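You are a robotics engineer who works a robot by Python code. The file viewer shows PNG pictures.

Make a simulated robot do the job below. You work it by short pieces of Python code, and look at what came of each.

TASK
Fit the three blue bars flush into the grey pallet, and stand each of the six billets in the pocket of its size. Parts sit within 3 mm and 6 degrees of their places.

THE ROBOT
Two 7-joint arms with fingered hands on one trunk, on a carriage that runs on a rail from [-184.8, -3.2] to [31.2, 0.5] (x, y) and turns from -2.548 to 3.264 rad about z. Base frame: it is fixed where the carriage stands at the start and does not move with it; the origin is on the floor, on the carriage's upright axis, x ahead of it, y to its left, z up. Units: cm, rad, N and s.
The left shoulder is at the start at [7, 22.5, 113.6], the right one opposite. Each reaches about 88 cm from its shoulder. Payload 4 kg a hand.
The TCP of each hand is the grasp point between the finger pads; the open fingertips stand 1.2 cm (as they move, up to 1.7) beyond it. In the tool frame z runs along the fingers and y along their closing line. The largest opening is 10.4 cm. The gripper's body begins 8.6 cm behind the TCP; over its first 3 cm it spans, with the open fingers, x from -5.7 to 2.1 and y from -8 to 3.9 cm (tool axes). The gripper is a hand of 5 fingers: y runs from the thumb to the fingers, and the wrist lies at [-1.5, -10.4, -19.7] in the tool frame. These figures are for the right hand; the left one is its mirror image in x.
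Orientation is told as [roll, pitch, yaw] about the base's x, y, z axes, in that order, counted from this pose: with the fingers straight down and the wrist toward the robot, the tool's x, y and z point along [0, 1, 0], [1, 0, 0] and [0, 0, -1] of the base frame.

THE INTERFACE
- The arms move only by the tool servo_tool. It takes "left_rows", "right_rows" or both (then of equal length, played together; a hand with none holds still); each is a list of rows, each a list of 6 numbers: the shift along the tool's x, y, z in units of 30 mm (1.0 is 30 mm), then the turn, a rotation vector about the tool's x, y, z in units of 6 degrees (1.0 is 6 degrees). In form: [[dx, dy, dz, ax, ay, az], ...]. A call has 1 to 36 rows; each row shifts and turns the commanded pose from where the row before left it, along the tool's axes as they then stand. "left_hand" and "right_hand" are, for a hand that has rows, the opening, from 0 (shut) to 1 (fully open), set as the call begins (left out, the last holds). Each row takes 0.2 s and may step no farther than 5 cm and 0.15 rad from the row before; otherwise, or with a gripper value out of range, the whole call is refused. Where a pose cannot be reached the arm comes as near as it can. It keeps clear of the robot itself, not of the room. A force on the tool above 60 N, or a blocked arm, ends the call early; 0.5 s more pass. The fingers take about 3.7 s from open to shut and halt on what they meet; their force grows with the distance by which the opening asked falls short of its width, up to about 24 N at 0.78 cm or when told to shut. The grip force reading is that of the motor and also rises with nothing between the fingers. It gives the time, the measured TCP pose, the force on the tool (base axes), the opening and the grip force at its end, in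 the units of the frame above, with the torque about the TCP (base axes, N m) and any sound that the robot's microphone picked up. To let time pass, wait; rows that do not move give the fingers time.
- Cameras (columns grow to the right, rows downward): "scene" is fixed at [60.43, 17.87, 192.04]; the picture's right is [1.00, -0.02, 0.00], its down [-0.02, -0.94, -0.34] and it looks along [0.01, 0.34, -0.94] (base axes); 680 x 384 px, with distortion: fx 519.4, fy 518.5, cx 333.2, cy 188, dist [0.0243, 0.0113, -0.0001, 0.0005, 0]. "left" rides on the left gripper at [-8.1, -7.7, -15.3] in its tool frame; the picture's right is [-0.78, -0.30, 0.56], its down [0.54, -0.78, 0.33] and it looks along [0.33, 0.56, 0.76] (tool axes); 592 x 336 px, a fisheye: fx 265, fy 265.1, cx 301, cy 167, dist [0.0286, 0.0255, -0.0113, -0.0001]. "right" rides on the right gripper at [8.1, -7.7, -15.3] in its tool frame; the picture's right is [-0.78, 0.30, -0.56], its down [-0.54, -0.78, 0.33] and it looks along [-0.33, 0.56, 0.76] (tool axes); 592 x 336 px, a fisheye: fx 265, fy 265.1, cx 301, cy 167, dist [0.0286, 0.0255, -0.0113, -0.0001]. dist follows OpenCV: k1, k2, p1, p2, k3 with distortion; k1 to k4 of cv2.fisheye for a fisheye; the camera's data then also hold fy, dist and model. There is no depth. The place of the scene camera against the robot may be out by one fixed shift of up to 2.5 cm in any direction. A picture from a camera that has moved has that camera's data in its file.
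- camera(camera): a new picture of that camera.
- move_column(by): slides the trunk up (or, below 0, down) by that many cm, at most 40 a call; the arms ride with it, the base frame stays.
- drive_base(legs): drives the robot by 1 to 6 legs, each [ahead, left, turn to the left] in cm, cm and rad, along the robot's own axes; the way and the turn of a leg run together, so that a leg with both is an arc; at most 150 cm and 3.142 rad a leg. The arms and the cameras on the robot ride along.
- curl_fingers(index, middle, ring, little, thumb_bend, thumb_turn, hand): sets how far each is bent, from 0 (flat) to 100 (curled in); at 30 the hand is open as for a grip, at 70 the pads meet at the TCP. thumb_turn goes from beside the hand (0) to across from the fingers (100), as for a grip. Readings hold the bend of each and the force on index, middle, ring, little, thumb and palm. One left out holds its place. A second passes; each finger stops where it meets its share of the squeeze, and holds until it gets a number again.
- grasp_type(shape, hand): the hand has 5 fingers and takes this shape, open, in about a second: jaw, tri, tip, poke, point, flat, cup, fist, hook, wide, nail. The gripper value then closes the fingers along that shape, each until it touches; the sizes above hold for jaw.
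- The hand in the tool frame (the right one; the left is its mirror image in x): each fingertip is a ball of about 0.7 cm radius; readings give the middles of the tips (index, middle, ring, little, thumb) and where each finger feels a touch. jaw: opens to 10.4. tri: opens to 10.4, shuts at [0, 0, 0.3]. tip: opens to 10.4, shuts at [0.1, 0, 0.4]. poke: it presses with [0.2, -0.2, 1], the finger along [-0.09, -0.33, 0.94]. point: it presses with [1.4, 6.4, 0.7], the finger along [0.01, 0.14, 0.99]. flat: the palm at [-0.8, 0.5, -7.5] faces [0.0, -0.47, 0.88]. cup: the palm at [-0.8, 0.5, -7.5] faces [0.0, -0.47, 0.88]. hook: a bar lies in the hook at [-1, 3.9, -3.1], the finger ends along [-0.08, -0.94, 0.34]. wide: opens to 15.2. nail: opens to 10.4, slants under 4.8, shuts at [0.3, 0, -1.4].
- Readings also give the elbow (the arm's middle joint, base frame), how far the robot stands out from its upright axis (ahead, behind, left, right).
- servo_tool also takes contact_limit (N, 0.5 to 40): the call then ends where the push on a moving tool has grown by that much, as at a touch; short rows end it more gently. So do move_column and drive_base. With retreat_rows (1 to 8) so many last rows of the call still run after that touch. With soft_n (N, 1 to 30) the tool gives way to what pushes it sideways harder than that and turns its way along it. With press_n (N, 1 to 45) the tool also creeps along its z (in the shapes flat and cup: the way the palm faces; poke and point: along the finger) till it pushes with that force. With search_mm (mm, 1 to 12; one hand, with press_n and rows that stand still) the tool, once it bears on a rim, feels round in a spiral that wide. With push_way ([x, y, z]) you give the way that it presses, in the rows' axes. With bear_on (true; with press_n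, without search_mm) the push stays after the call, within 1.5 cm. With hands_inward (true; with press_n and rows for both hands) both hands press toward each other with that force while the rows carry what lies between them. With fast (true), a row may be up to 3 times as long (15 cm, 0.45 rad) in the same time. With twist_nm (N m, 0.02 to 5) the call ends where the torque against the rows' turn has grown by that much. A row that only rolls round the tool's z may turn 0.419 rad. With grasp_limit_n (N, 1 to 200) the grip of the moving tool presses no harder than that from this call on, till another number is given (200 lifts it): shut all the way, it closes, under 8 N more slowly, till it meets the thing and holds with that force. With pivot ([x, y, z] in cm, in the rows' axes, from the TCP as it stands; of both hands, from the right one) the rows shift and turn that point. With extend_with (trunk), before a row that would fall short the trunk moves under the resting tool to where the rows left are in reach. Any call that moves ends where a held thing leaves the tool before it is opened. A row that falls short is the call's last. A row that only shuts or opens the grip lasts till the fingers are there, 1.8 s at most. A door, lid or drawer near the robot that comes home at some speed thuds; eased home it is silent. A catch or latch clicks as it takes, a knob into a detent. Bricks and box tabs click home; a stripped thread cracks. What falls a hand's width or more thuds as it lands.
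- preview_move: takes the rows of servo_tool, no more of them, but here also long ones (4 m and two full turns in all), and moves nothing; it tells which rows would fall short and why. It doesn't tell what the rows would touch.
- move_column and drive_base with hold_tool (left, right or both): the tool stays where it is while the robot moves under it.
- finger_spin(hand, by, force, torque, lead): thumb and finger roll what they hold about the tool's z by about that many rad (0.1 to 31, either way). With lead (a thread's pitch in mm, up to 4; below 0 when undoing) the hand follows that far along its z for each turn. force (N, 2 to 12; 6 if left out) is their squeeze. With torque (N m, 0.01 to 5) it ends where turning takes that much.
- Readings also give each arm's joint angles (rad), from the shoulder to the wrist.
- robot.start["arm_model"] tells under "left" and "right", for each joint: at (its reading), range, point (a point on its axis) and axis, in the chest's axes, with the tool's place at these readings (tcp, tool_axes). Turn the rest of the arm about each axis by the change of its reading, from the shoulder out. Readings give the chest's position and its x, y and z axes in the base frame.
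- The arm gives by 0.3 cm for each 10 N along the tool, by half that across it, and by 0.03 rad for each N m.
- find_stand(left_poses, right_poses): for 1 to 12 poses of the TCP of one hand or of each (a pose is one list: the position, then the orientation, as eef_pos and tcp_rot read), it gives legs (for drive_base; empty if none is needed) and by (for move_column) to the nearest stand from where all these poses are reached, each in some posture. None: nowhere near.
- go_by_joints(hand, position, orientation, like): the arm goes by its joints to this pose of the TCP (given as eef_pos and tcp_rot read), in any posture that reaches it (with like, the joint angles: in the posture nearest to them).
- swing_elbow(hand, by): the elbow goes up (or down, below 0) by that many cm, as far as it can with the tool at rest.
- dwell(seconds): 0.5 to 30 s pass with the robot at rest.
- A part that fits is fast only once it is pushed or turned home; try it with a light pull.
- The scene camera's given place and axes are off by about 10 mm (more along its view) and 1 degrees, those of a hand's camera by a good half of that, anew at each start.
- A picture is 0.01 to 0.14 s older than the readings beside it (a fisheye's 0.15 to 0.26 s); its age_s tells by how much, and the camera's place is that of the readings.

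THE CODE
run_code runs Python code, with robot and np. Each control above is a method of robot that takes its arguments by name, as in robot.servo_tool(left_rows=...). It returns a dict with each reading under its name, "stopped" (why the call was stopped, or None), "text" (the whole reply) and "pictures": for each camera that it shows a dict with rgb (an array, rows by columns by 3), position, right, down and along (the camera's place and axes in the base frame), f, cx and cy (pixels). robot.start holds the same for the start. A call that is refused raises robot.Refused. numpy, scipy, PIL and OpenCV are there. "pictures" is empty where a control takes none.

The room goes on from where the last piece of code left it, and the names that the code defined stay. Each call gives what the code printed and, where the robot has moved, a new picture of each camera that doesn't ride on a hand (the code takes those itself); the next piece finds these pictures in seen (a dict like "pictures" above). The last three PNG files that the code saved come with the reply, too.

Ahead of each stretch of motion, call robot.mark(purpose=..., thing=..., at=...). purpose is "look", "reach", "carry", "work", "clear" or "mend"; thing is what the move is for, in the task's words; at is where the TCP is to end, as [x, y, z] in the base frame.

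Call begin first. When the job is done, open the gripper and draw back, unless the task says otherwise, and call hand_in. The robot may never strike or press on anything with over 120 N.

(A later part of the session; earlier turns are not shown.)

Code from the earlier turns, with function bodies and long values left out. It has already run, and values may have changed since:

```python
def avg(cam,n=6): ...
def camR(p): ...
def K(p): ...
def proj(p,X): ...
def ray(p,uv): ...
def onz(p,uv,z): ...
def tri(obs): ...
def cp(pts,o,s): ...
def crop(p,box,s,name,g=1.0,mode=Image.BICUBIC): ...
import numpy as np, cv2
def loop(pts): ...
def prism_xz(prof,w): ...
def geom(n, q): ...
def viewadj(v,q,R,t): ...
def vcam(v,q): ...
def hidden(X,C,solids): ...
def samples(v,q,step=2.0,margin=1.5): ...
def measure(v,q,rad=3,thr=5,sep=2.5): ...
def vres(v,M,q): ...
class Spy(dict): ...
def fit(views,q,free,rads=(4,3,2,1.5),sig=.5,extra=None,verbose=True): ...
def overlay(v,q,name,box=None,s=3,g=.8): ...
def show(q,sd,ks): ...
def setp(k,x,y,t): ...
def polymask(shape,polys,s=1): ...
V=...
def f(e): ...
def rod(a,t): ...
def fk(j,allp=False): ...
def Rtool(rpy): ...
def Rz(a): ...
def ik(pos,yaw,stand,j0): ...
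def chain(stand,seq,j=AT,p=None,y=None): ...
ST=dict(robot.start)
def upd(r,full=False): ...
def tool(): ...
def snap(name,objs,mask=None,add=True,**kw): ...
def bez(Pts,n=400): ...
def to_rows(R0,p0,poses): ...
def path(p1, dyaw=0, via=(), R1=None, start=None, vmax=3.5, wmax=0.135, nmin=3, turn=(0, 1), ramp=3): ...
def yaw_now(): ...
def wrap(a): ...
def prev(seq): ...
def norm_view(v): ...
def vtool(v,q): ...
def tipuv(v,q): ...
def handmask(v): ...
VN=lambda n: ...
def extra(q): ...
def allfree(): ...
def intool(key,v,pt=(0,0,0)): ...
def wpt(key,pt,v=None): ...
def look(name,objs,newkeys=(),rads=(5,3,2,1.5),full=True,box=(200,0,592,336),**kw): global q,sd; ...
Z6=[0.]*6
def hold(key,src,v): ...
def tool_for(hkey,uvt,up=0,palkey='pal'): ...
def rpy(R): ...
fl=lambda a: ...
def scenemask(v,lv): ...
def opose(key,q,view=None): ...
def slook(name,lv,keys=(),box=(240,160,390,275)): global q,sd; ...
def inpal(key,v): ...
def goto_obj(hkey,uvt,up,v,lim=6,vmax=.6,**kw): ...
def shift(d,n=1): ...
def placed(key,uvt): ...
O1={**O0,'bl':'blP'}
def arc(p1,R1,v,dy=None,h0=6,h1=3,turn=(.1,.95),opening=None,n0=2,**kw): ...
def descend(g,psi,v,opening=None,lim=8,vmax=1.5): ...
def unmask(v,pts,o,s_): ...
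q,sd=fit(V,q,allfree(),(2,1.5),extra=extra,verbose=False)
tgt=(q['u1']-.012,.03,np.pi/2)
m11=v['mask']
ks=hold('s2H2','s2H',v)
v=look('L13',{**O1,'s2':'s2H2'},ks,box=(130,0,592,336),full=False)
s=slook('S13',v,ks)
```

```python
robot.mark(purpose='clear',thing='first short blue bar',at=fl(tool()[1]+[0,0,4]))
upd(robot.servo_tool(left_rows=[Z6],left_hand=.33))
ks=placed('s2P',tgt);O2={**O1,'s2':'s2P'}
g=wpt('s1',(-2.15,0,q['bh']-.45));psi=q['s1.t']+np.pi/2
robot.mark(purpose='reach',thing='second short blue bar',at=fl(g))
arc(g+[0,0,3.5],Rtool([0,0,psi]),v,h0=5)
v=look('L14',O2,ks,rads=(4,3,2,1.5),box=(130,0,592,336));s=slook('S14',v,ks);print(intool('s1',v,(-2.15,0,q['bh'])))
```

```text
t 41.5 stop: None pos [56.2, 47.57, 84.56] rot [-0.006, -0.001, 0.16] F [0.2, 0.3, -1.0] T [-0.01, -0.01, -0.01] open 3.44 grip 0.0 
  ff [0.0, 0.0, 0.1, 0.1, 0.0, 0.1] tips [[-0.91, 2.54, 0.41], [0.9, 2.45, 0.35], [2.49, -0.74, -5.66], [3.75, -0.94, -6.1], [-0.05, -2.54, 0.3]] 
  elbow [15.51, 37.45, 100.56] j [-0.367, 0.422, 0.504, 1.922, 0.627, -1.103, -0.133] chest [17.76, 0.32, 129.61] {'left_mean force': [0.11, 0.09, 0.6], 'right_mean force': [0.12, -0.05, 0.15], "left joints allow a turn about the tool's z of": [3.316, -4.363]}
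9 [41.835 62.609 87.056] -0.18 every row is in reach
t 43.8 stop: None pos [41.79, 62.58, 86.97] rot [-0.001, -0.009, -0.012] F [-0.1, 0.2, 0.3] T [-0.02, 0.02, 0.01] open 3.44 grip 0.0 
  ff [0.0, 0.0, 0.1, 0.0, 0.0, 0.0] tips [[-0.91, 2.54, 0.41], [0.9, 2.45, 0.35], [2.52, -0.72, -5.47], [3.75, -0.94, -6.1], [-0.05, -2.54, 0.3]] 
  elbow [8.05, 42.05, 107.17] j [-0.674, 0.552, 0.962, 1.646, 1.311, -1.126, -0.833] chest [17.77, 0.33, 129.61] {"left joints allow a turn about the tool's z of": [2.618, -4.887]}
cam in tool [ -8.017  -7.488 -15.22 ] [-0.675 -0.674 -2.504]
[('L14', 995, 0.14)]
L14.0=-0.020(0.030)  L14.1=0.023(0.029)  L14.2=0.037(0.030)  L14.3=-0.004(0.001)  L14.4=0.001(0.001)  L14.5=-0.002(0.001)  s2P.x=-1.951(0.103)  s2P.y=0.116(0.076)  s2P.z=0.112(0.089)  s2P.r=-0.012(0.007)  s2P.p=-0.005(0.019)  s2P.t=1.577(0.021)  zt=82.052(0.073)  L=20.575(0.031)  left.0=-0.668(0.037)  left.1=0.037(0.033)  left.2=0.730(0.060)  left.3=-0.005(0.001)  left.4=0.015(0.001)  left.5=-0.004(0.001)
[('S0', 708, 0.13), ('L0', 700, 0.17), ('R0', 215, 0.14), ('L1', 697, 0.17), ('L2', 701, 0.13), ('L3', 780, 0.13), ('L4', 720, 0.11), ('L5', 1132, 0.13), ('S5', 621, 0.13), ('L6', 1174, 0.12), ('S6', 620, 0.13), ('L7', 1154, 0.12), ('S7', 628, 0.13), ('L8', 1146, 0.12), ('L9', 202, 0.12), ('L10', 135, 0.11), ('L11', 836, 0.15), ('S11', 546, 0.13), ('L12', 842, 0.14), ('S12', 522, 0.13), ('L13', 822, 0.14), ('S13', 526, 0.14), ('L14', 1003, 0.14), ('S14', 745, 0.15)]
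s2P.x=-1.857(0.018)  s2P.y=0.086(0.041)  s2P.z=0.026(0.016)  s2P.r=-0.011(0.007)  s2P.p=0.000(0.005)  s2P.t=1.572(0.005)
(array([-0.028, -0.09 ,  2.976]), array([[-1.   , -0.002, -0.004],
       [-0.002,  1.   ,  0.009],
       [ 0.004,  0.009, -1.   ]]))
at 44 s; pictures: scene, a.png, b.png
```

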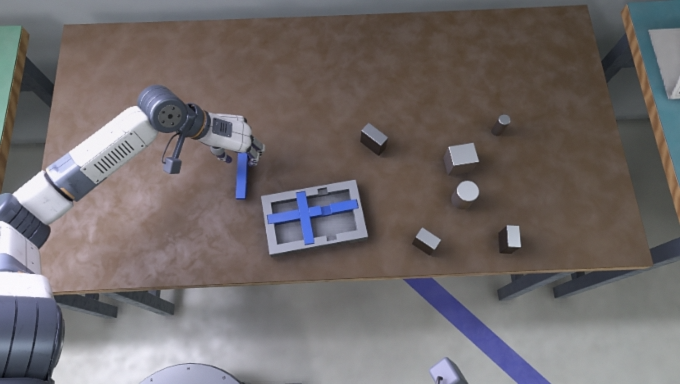

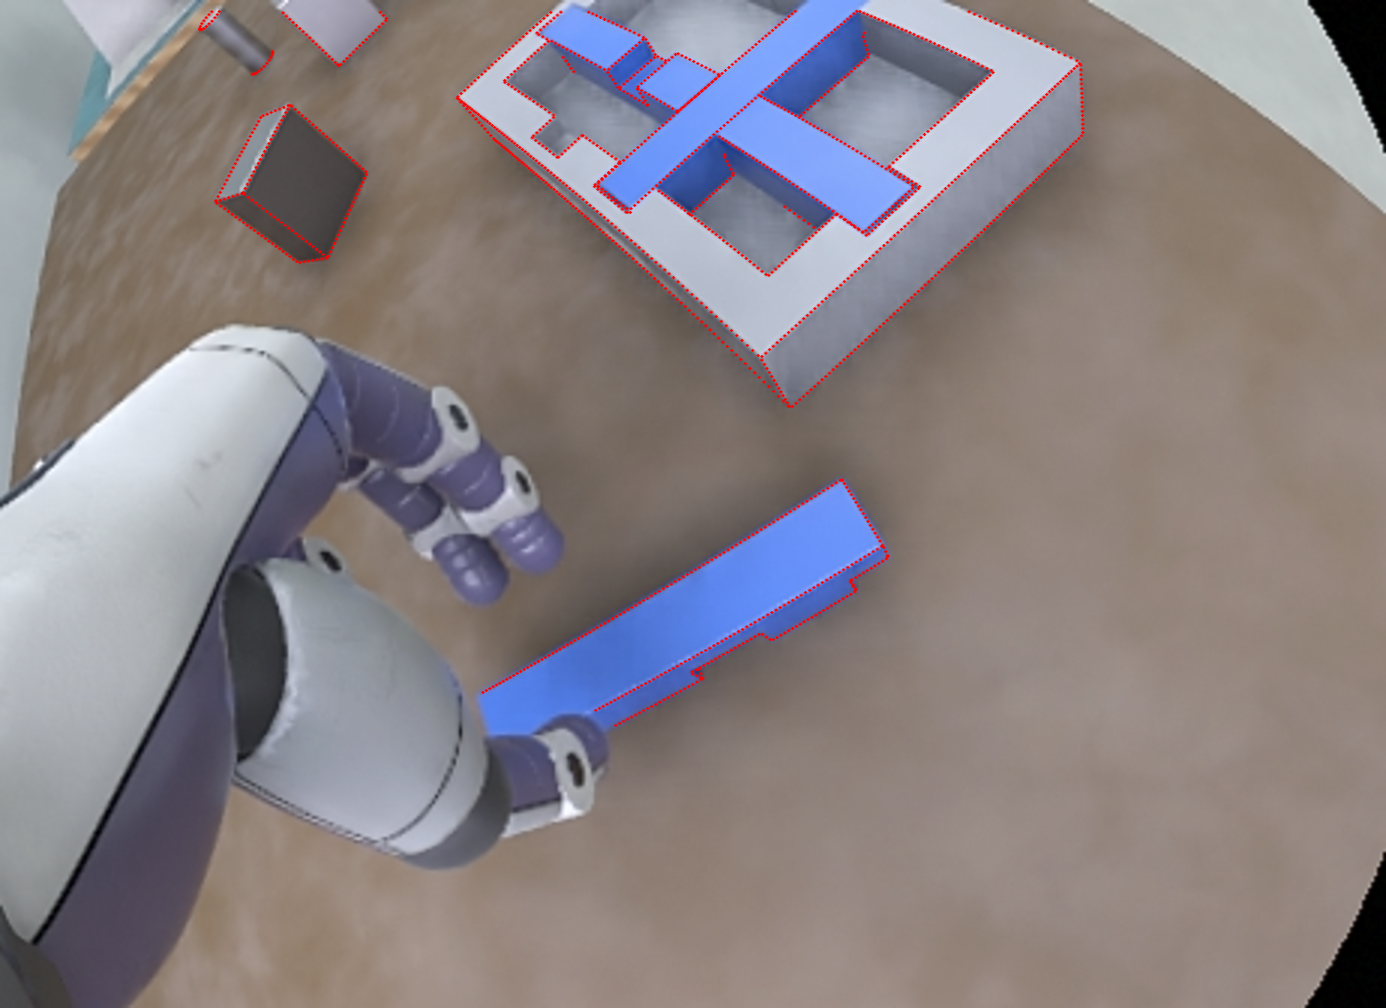

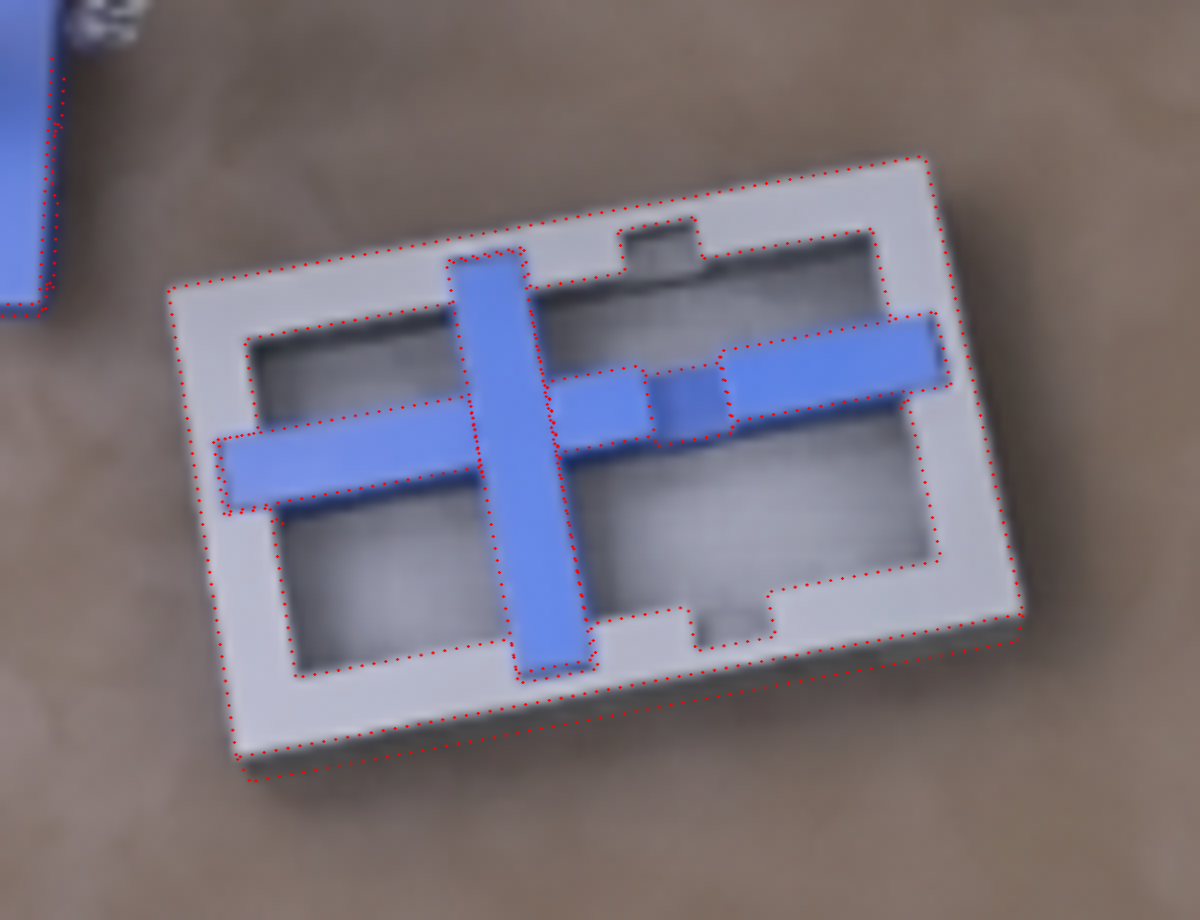

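```python
g=wpt('s1',(-2.15,0,q['bh']-.4));psi=q['s1.t']+np.pi/2
r=descend(g,psi,v);assert not r['stopped']
v=look('L15',O2);x,_=intool('s1',v,(-2.15,0,q['bh']));print(x);assert abs(x[1])<.35 and -.8<x[2]<-.1
upd(robot.servo_tool(left_rows=[Z6],left_hand=0,grasp_limit_n=18))
assert min(np.array(ST['left_finger forces'])[[0,1,4]])>4
ks=hold('s1H','s1',v);tgt=(q['u2']-.012,.03,np.pi/2)
R1,p1=tool_for('s1H',tgt,3.1)
robot.mark(purpose='carry',thing='second short blue bar',at=fl(p1-[0,0,3.1]))
arc(p1,R1,v,dy=3.3,h0=7,h1=3,turn=(.13,.95))
v=look('L16',{**O2,'s1':'s1H'},ks,rads=(7,5,3,2,1.5),box=(130,0,592,336));print(inpal('s1H',v))
s=slook('S16',v,ks);print(inpal('s1H',v),tgt)
```

```text
t 45.5 stop: None pos [41.77, 62.45, 83.49] rot [0.003, 0.008, -0.017] F [-0.6, -0.3, 0.9] T [0.03, 0.01, -0.01] open 3.44 grip 0.1 
  ff [0.1, 0.1, 0.0, 0.0, 0.1, 0.0] tips [[-0.91, 2.54, 0.41], [0.9, 2.45, 0.35], [2.52, -0.72, -5.47], [3.75, -0.94, -6.1], [-0.05, -2.54, 0.3]] 
  elbow [8.78, 41.66, 105.82] j [-0.639, 0.538, 0.902, 1.578, 1.29, -1.08, -0.888] chest [17.76, 0.33, 129.61] {"left joints allow a turn about the tool's z of": [2.618, -4.712]}
cam in tool [ -8.042  -7.598 -15.504] [-0.676 -0.677 -2.503]
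[('L15', 850, 0.15)]
L15.0=-0.053(0.028)  L15.1=0.098(0.028)  L15.2=0.123(0.029)  L15.3=-0.002(0.001)  L15.4=0.000(0.001)  L15.5=-0.001(0.001)  zt=82.040(0.073)  L=20.577(0.031)  left.0=-0.673(0.036)  left.1=0.041(0.033)  left.2=0.735(0.059)  left.3=-0.005(0.001)  left.4=0.015(0.001)  left.5=-0.004(0.001)
[ 0.021  0.025 -0.249]
t 47.3 stop: None pos [41.79, 62.44, 83.53] rot [0.003, 0.008, -0.017] F [0.8, -0.2, 1.3] T [-0.03, 0.0, -0.02] open 1.34 grip 18.1 
  ff [9.3, 7.0, 0.0, 0.0, 16.4, 0.0] tips [[-0.96, 1.24, 0.47], [0.89, 1.34, 0.43], [2.4, -0.71, -6.02], [3.63, -0.8, -6.75], [-0.07, -1.75, 0.28]] 
  elbow [8.78, 41.66, 105.82] j [-0.639, 0.538, 0.902, 1.578, 1.29, -1.08, -0.887] chest [17.76, 0.32, 129.61] {'left_mean force': [0.04, -0.12, 0.06], 'left_touch': [[-0.92, 0.8, 0.46], [0.91, 0.77, 0.39], None, None, [0.04, -1.19, 0.21]], 'right_mean force': [0.07, -0.1, 0.28], "left joints allow a turn about the tool's z of": [2.618, -4.712]}
29 [60.615 48.3   87.824] 3.32 every row is in reach
t 53.6 stop: None pos [60.64, 48.13, 87.62] rot [-0.001, 0.009, -2.985] F [-0.1, 0.1, -1.0] T [0.0, 0.01, -0.01] open 1.33 grip 18.0 
  ff [9.6, 6.8, 0.1, 0.0, 16.6, 0.1] tips [[-0.96, 1.24, 0.47], [0.89, 1.34, 0.43], [2.56, -0.45, -6.43], [3.82, -0.5, -7.18], [-0.07, -1.75, 0.28]] 
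  elbow [51.63, 22.58, 108.66] j [0.885, -0.052, 1.162, 1.168, -1.299, -1.998, 2.225] chest [17.78, 0.33, 129.63] {'left_touch': [[-0.89, 0.82, 0.38], [0.94, 0.76, 0.29], None, None, [0.01, -1.28, 0.37]], "left joints allow a turn about the tool's z of": [0.873, -0.873]}
cam in tool [ -8.296  -7.773 -15.362] [-0.676 -0.671 -2.509]
[('L16', 895, 0.13)]
L16.0=0.006(0.048)  L16.1=0.061(0.045)  L16.2=-0.052(0.024)  L16.3=-0.001(0.002)  L16.4=-0.002(0.001)  L16.5=0.001(0.001)  s1H.x=-2.051(0.035)  s1H.y=0.162(0.038)  s1H.z=-1.604(0.095)  s1H.r=-0.018(0.004)  s1H.p=0.038(0.022)  s1H.t=-3.125(0.009)  zt=82.050(0.070)  L=20.574(0.029)  left.0=-0.671(0.036)  left.1=0.036(0.032)  left.2=0.729(0.058)  left.3=-0.005(0.001)  left.4=0.015(0.001)  left.5=-0.004(0.001)
(array([ 3.082, -0.07 ,  2.968]), array([-0.028,  0.039,  1.588]))
[('S0', 707, 0.13), ('L0', 700, 0.17), ('R0', 215, 0.14), ('L1', 697, 0.17), ('L2', 701, 0.13), ('L3', 779, 0.13), ('L4', 721, 0.12), ('L5', 1131, 0.13), ('S5', 619, 0.13), ('L6', 1175, 0.13), ('S6', 619, 0.13), ('L7', 1154, 0.12), ('S7', 626, 0.13), ('L8', 1154, 0.13), ('L9', 202, 0.13), ('L10', 135, 0.11), ('L11', 842, 0.14), ('S11', 545, 0.13), ('L12', 848, 0.14), ('S12', 521, 0.13), ('L13', 830, 0.14), ('S13', 526, 0.14), ('L14', 1014, 0.14), ('S14', 747, 0.15), ('L15', 863, 0.15), ('L16', 907, 0.12), ('S16', 465, 0.14)]
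s1H.x=-2.038(0.029)  s1H.y=0.171(0.033)  s1H.z=-1.582(0.083)  s1H.r=-0.018(0.004)  s1H.p=0.043(0.015)  s1H.t=-3.124(0.007)
(array([ 3.091, -0.084,  2.99 ]), array([-0.028,  0.044,  1.59 ])) (np.float64(2.8174017084397613), 0.03, 1.5707963267948966)
at 54 s; pictures: scene, a.png, b.png
```

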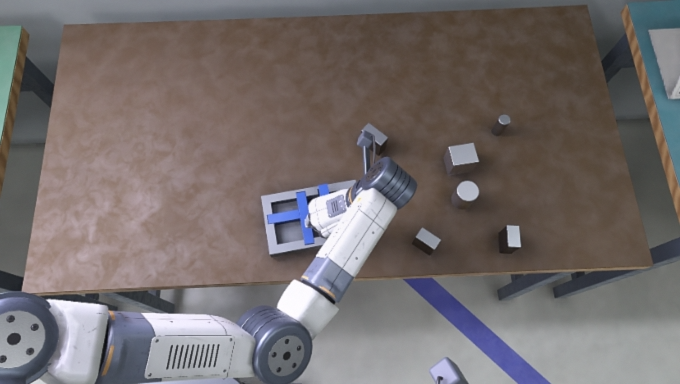

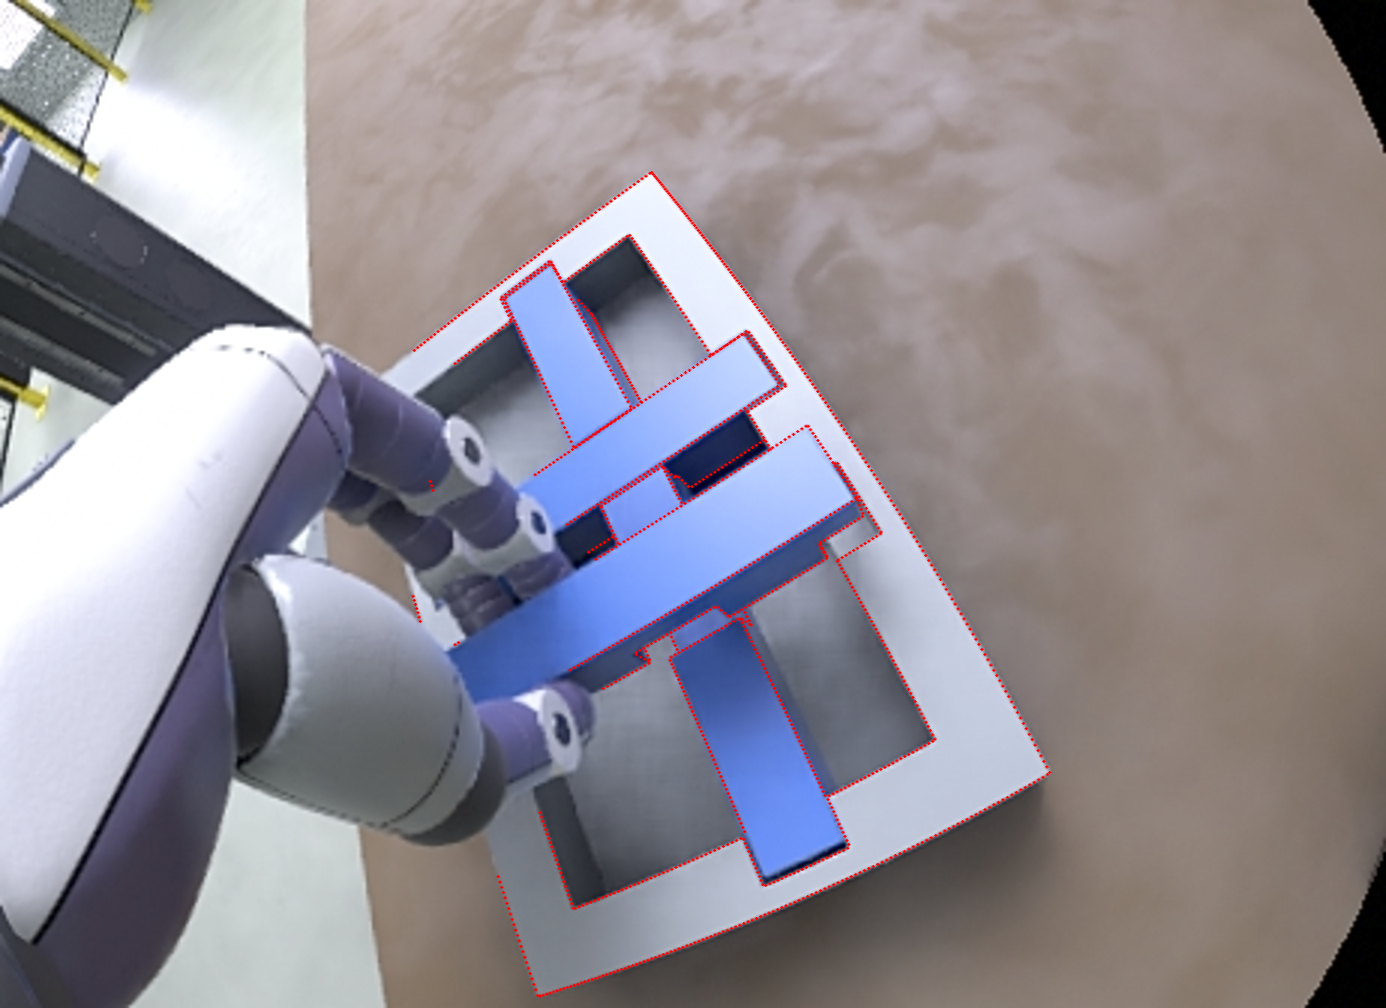

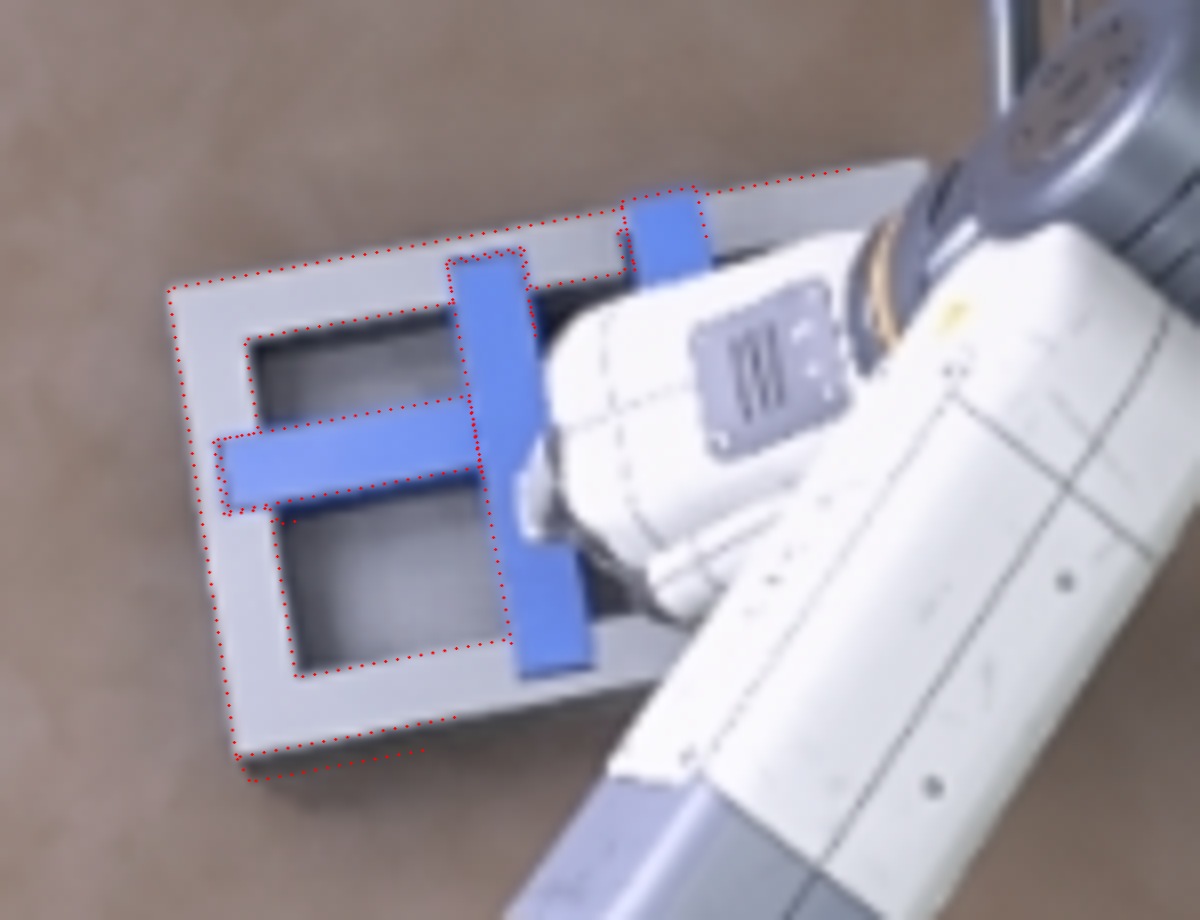

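```python
unmask(s,[(600,170),(740,170),(740,262),(600,285)],(240,160),8)
unmask(v,[(455,630),(600,545),(620,680),(560,675),(490,706),(470,680)],(130,0),3)
q,sd=fit(V,q,allfree(),(2,1.5),extra=extra,verbose=False);show(q,sd,ks+['blP.x','blP.y','blP.z','blP.t','s2P.x','s2P.y','s2P.z']);print(inpal('s1H',v))
overlay(v,q,'a.png',(270,125,435,250),8,.8);crop(v['pic'],(270,125,435,250),8,'b.png',.8)
M=[m for m in measure(v,q,1.5) if m['n']=='s1'];r=vres(v,M,q);E,_=geom('s1',q)
for i in np.unique(M[0]['I']): print(i,E[i].round(1).tolist(),r[M[0]['I']==i].round(1))
```

```text
s1H.x=-2.045(0.028)  s1H.y=0.166(0.032)  s1H.z=-1.598(0.077)  s1H.r=-0.018(0.004)  s1H.p=0.035(0.013)  s1H.t=-3.127(0.006)  blP.x=-0.027(0.006)  blP.y=1.047(0.005)  blP.z=-0.010(0.007)  blP.t=-0.001(0.000)  s2P.x=-1.850(0.010)  s2P.y=0.056(0.025)  s2P.z=0.019(0.007)
(array([ 3.086, -0.076,  2.972]), array([-0.028,  0.036,  1.587]))
0 [[-4.6, -1.0, 0.0], [-0.0, -1.0, 0.0]] [0.1 0.1 0.  0.  0.2 0.1 0.  0.  0.3]
1 [[-0.0, -1.0, 0.0], [-0.0, -1.0, 1.0]] [0.8]
2 [[-0.0, -1.0, 1.0], [2.1, -1.0, 1.0]] [ 0.1 -0.3  0.2  0.2  0.1  0.1 -0.2  0.3  0.3  0.2  0.1  0.1  0.2  0.3  0.2]
3 [[2.1, -1.0, 1.0], [2.1, -1.0, 0.0]] [-0.1 -0. ]
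4 [[2.1, -1.0, 0.0], [4.6, -1.0, 0.0]] [ 0.   0.  -0.2 -0.   0.1  0.1 -0.  -0.1 -0.   0.  -0.1  0.  -0.1 -0.  -0.  -0.  -0.1]
5 [[4.6, -1.0, 0.0], [4.6, -1.0, 1.0]] [0.1 0.1]
6 [[4.6, -1.0, 1.0], [5.7, -1.0, 1.0]] [ 0.  -0.  -0.  -0.   0.2  0.1  0.  -0.1]
8 [[5.7, -1.0, 1.9], [-5.7, -1.0, 1.9]] [-0.1 -0.2 -0.1 -0.   0.  -0.  -0.  -0.1 -0.  -0.   0.  -0.  -0.1 -0.1  0.   0.   0.  -0.1  0.   0.1  0.1 -0.  -0.   0.1  0.1  0.  -0.1 -0.   0.   0.1  0.
 -0.  -0.   0.2  0.1 -0.  -0.1 -0.   0.1  0.  -0.  -0.1 -0.   0.   0.   0.  -0.1 -0.1  0.   0.   0.1  0.  -0.1]
20 [[5.7, 1.0, 1.9], [-5.7, 1.0, 1.9]] [ 0.1 -0.3 -0.2 -0.1 -0.1  0.3 -0.1  0.   0.1  0.   0.1 -0.  -0.1 -0.1  0.1  0.2 -0.  -0.1  0.   0.1  0.   0.1  0.3  0.3  0.3  0.3  0.1  0.   0.1  0.3  0.2
  0.1  0.2 -0.1  0.  -0.1 -0.1 -0.1 -0.1 -0.1 -0.2 -0.1  0.1  0.3  0.3 -0.1 -0.3 -0.2 -0.4 -0.1  0.1 -0.  -0.   0.1  0.  -0.1  0.  -0.   0.   0.2  0.3  0.2
  0.2  0.1  0.1  0.3  0.4]
25 [[-0.0, -1.0, 0.0], [-0.0, 1.0, 0.0]] [0.5]
29 [[4.6, -1.0, 0.0], [4.6, 1.0, 0.0]] [0.1 0.1]
32 [[5.7, -1.0, 1.9], [5.7, 1.0, 1.9]] [ 0.8 -0.2 -0.3 -0.2 -0.2 -0.2 -0.2 -0.2]
at 54 s; pictures: a.png, b.png
```

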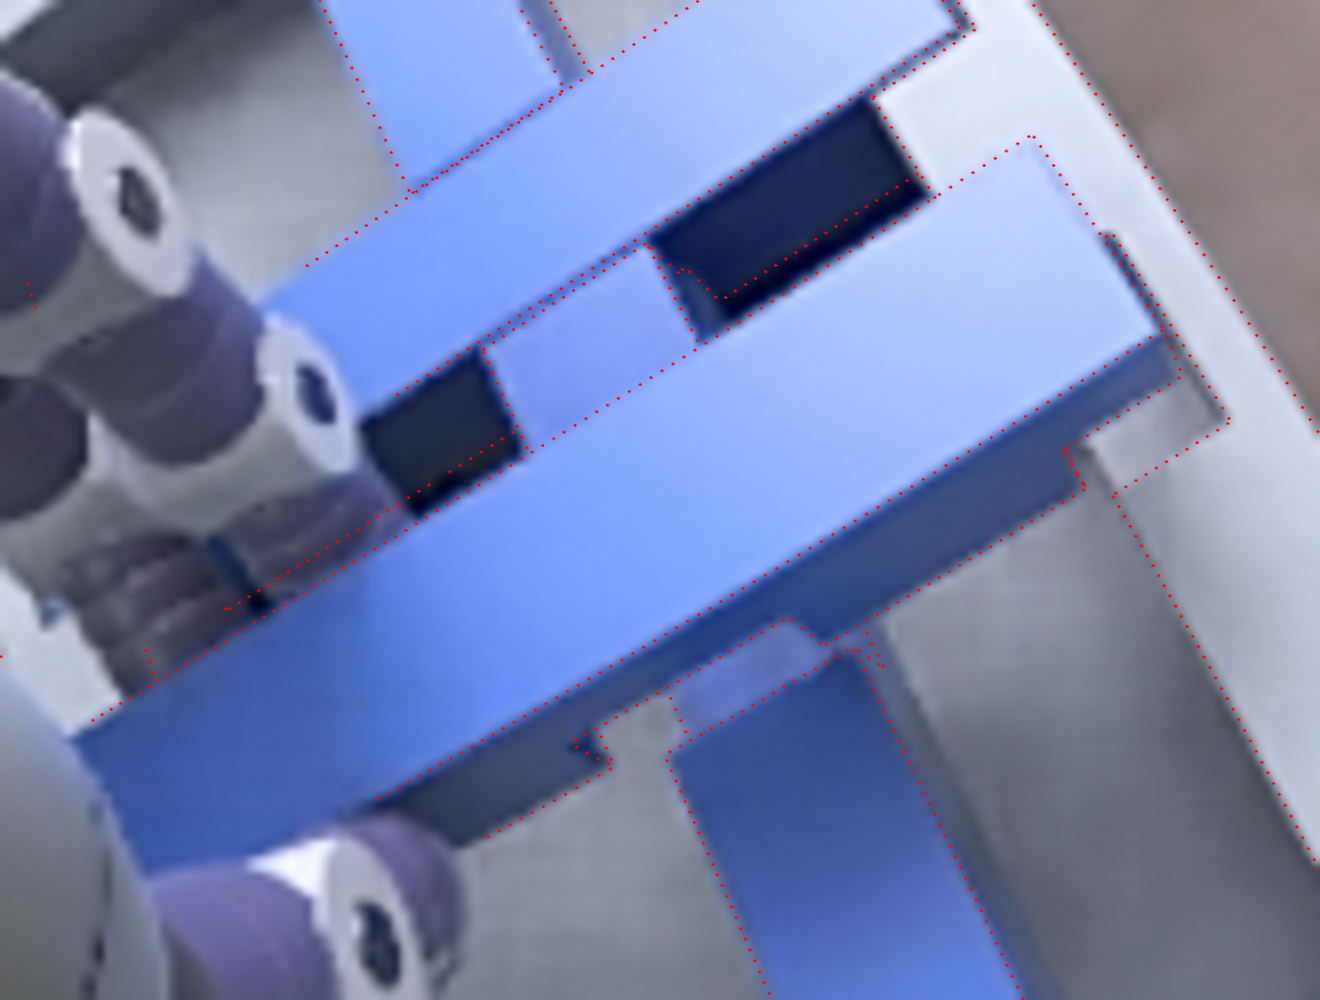

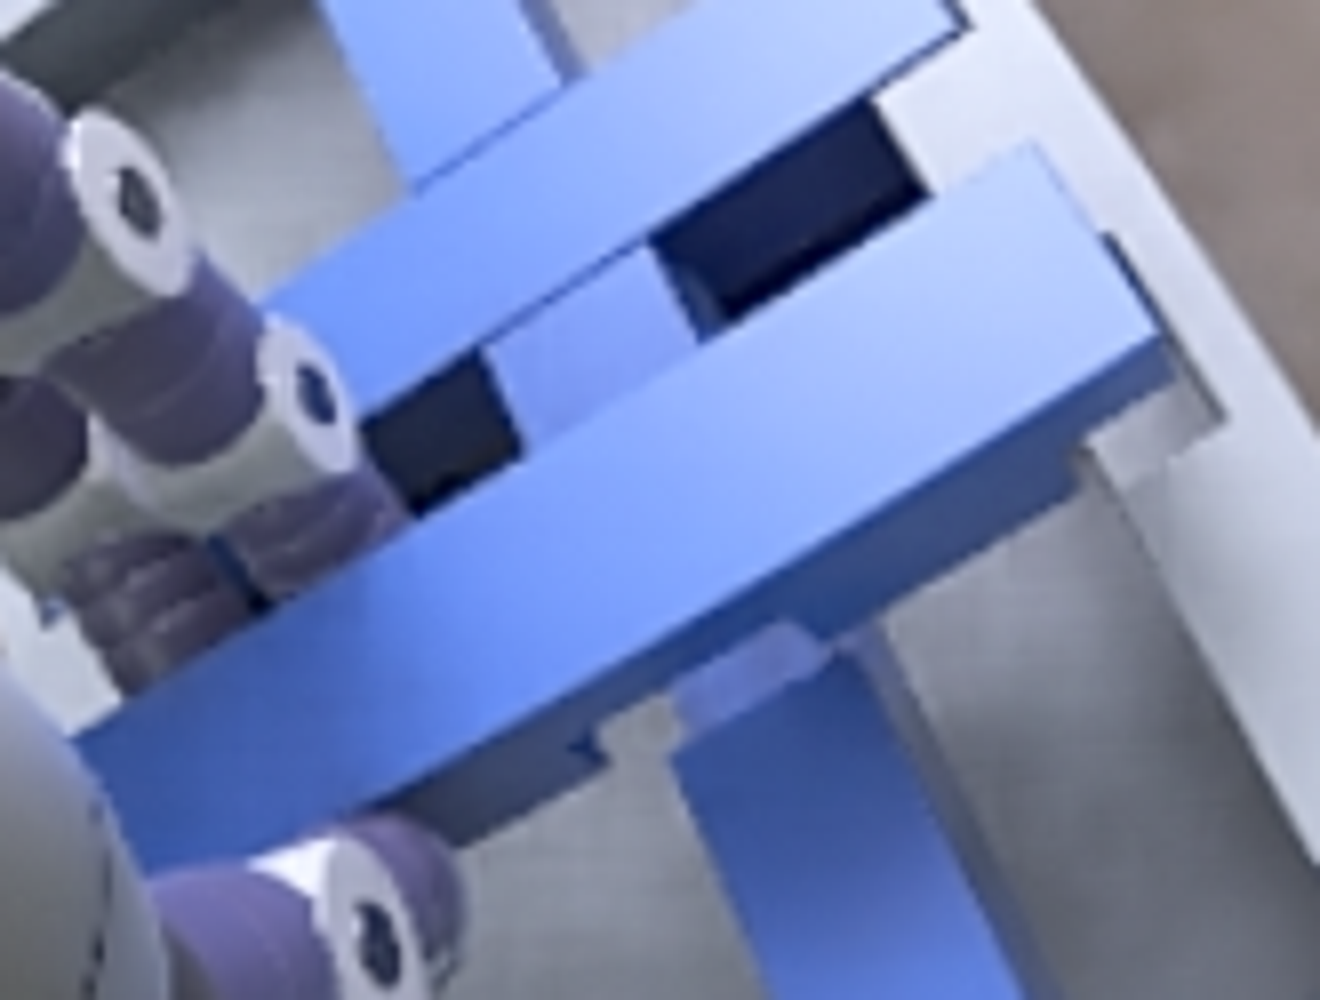

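```python
m16=v['mask']
R1,p1=tool_for('s1H',tgt,1.4);print(robot.preview_move(left_rows=to_rows(*vtool(v,q),[(R1,p1+[0,0,.7]),(R1,p1),(R1,p1-[0,0,1.6])]))['text'])
r=goto_obj('s1H',tgt,1.4,v,vmax=.45)
v=look('L17',{**O2,'s1':'s1H'},[],box=(130,0,592,336),full=False);v['mask']=m16
s=slook('S17',v,ks);print(inpal('s1H',v),tgt)
```

```text
every row is in reach
left fingertips at the last pose, as now bent (base frame): [[58.9, 49.0, 84.1], [59.2, 47.3, 84.0], [61.2, 45.7, 90.8], [61.5, 44.5, 91.4], [62.0, 48.6, 84.1]]
delta [-0.263  0.013 -1.641] [ 0.031  0.034 -0.017]
t 55.0 stop: None pos [60.32, 48.2, 86.09] rot [-0.036, -0.021, -3.005] F [1.0, 0.3, -1.5] T [-0.04, -0.04, 0.02] open 1.37 grip 18.2 
  ff [10.6, 7.3, 0.0, 0.0, 17.7, 0.0] tips [[-0.69, 1.17, 0.43], [0.94, 1.14, 0.3], [2.56, -0.45, -6.43], [3.82, -0.5, -7.18], [-0.07, -1.75, 0.28]] 
  elbow [50.47, 23.49, 107.28] j [0.824, -0.037, 1.087, 1.121, -1.234, -2.007, 2.281] chest [17.77, 0.33, 129.61] {'left_touch': [[-0.75, 0.76, 0.38], [0.92, 0.8, 0.32], None, None, [0.02, -1.21, 0.27]], "left joints allow a turn about the tool's z of": [1.047, -0.873]}
cam in tool [ -8.167  -7.817 -15.274] [-0.676 -0.668 -2.506]
[('L17', 900, 0.14)]
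L17.0=0.016(0.003)  L17.1=0.057(0.003)  L17.2=0.002(0.007)  L17.3=-0.001(0.001)  L17.4=-0.003(0.001)  L17.5=0.002(0.000)  zt=82.051(0.000)  L=20.575(0.000)  left.0=-0.671(0.000)  left.1=0.036(0.000)  left.2=0.730(0.000)  left.3=-0.005(0.000)  left.4=0.015(0.000)  left.5=-0.004(0.000)
[('S0', 707, 0.13), ('L0', 699, 0.17), ('R0', 215, 0.14), ('L1', 697, 0.17), ('L2', 701, 0.13), ('L3', 779, 0.13), ('L4', 720, 0.12), ('L5', 1128, 0.13), ('S5', 619, 0.13), ('L6', 1175, 0.13), ('S6', 619, 0.13), ('L7', 1154, 0.12), ('S7', 622, 0.13), ('L8', 1174, 0.13), ('L9', 202, 0.13), ('L10', 135, 0.12), ('L11', 854, 0.14), ('S11', 545, 0.13), ('L12', 862, 0.14), ('S12', 521, 0.13), ('L13', 842, 0.14), ('S13', 526, 0.14), ('L14', 1017, 0.14), ('S14', 755, 0.14), ('L15', 857, 0.15), ('L16', 953, 0.15), ('S16', 477, 0.14), ('L17', 928, 0.14), ('S17', 501, 0.14)]
s1H.x=-2.036(0.026)  s1H.y=0.168(0.028)  s1H.z=-1.588(0.072)  s1H.r=-0.007(0.004)  s1H.p=0.037(0.010)  s1H.t=-3.126(0.005)
(array([2.823, 0.005, 1.516]), array([0.01 , 0.004, 1.568])) (np.float64(2.8174017084397613), 0.03, 1.5707963267948966)
at 55 s; pictures: scene, a.png, b.png
```

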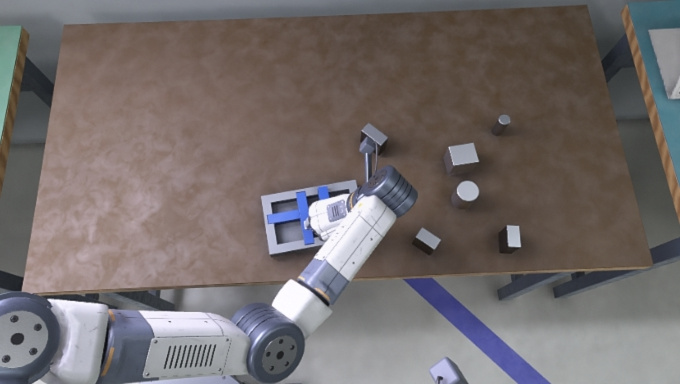

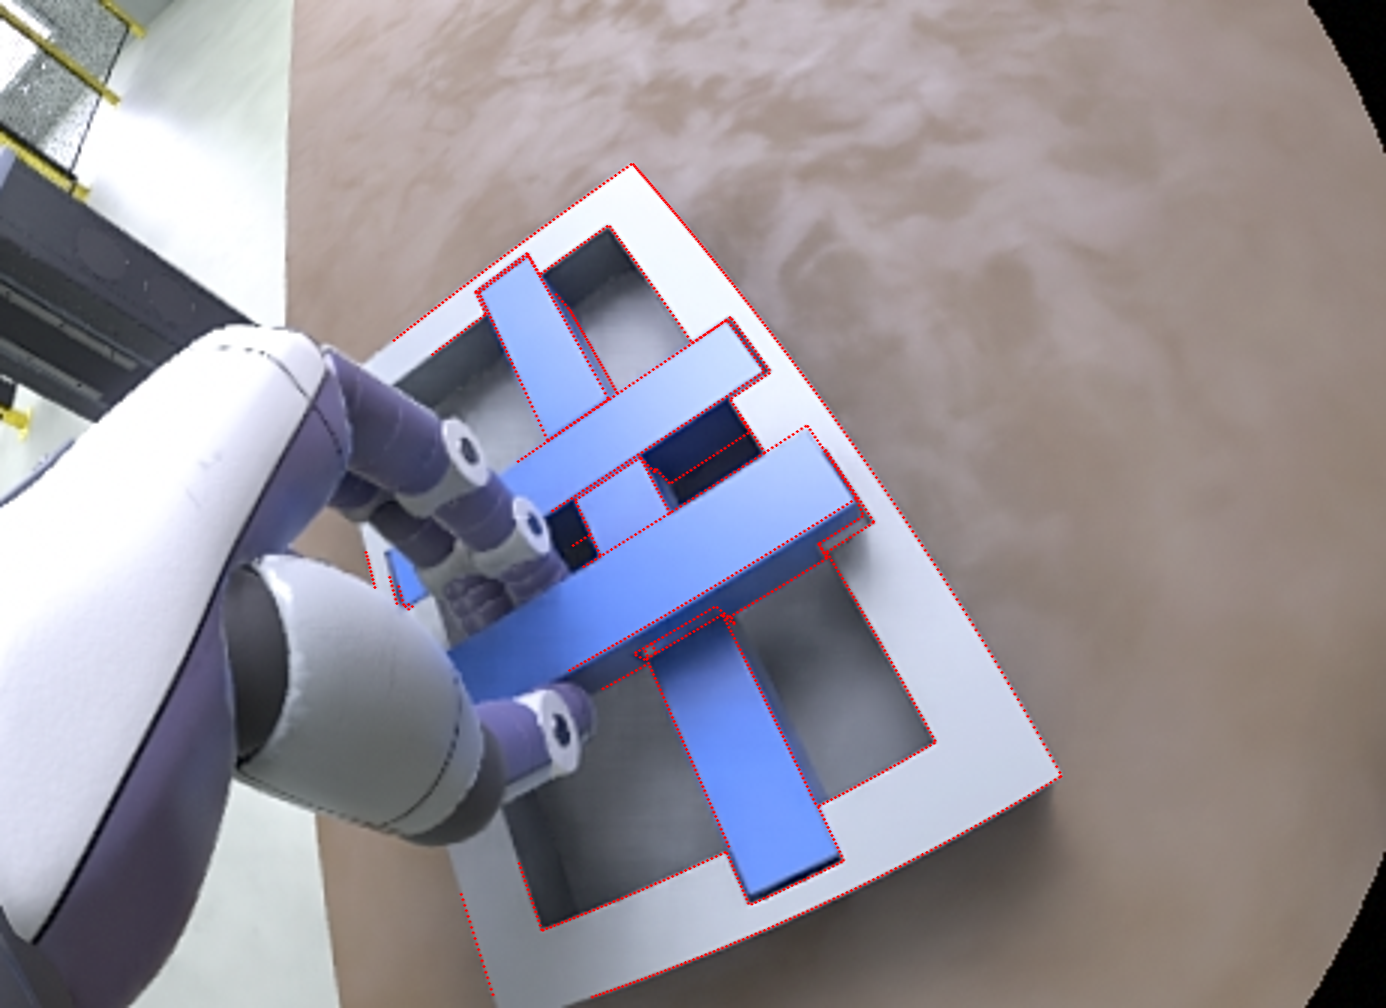

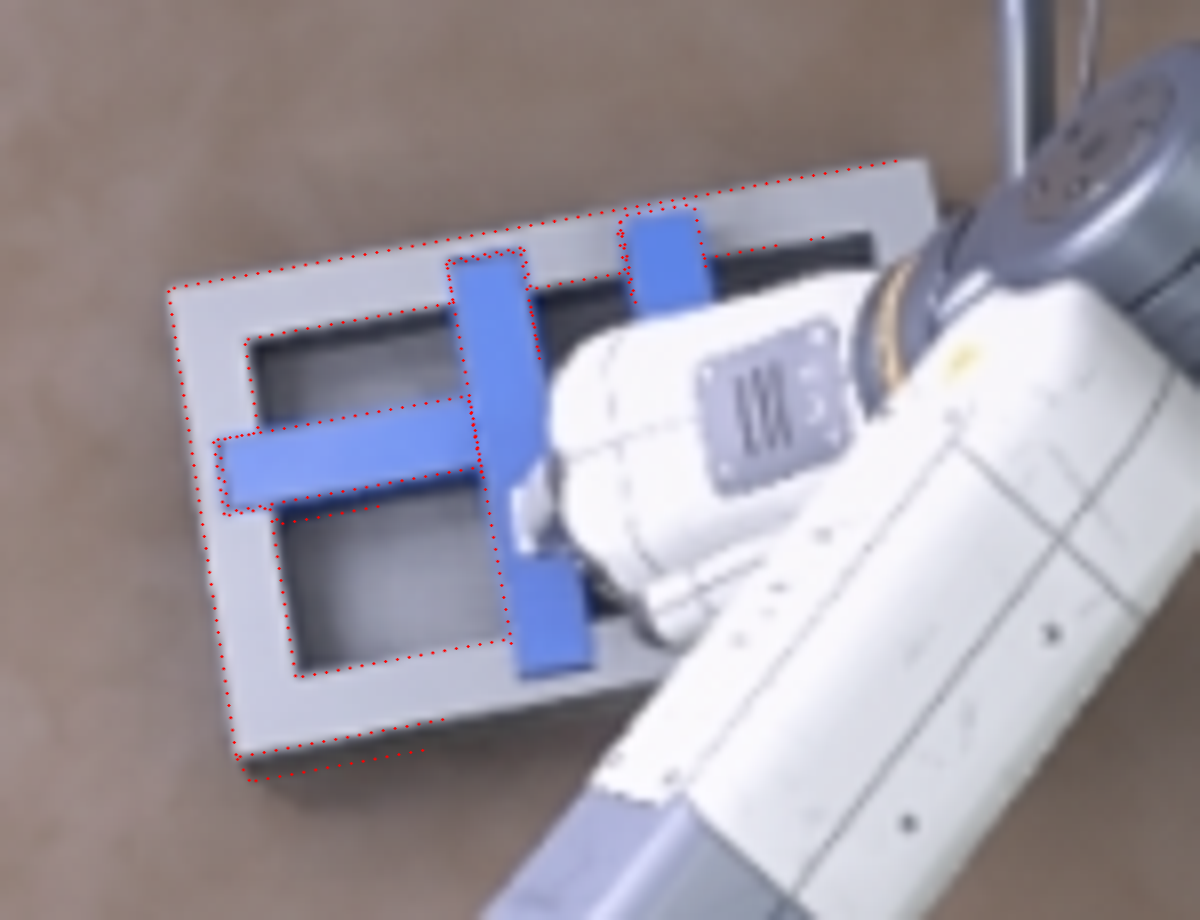

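```python
r=goto_obj('s1H',tgt,-.3,v,lim=5,vmax=.3)
ks=hold('s1H2','s1H',v)
v=look('L18',{**O2,'s1':'s1H2'},ks,box=(130,0,592,336),full=False);v['mask']=m16
_fit=fit
def fit(views,*a,**k):
    if len(views)>3: k['verbose']=False
    return _fit(views,*a,**k)
s=slook('S18',v,ks);print(inpal('s1H2',v),tgt)
crop(v['pic'],(200,30,520,336),4,'a.png')
```

```text
delta [-0.017  0.016 -1.826] [ 0.005 -0.009  0.003]
t 57.2 stop: stopped in row 7 (left hand): the force on the tool changed by as much as was asked; the commanded pose now lies on the row's line, as far along as the tool got pos [60.3, 48.25, 84.69] rot [-0.043, -0.007, -2.996] F [0.4, 1.1, 0.3] T [-0.01, -0.07, -0.01] open 1.36 grip 18.5 
  ff [10.3, 8.1, 0.0, 0.1, 18.2, 0.0] tips [[-0.75, 1.21, 0.43], [0.77, 1.21, 0.29], [2.56, -0.45, -6.43], [3.82, -0.5, -7.18], [-0.07, -1.75, 0.28]] 
  elbow [50.31, 23.25, 107.17] j [0.815, -0.031, 1.103, 1.093, -1.213, -1.974, 2.318] chest [17.75, 0.3, 129.61] {'left_touch': [[-0.8, 0.81, 0.4], [0.76, 0.75, 0.31], None, None, [-0.04, -1.16, 0.31]], "left joints allow a turn about the tool's z of": [1.047, -0.873], 'stopped in row 7 (left hand)': "the force on the tool changed by as much as was asked; the commanded pose now lies on the row's line, as far along as the tool got"}
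cam in tool [ -8.284  -7.952 -15.234] [-0.679 -0.671 -2.507]
[('L18', 895, 0.12)]
L18.0=-0.018(0.002)  L18.1=-0.029(0.002)  L18.2=-0.118(0.006)  L18.3=-0.001(0.001)  L18.4=0.000(0.001)  L18.5=0.002(0.000)  s1H2.x=-1.988(0.399)  s1H2.y=0.175(0.895)  s1H2.z=-1.597(1.203)  s1H2.r=0.003(0.176)  s1H2.p=0.054(0.043)  s1H2.t=-3.124(0.020)  zt=82.056(0.000)  L=20.578(0.000)  left.0=-0.668(0.000)  left.1=0.031(0.000)  left.2=0.726(0.000)  left.3=-0.005(0.000)  left.4=0.015(0.000)  left.5=-0.004(0.000)
s1H2.x=-1.988(0.065)  s1H2.y=0.151(0.114)  s1H2.z=-1.634(0.172)  s1H2.r=0.002(0.021)  s1H2.p=0.047(0.029)  s1H2.t=-3.129(0.014)
(array([ 2.803,  0.003, -0.037]), array([0.009, 0.006, 1.575])) (np.float64(2.8174017084397613), 0.03, 1.5707963267948966)
at 57 s; pictures: scene, b.png, a.png
```

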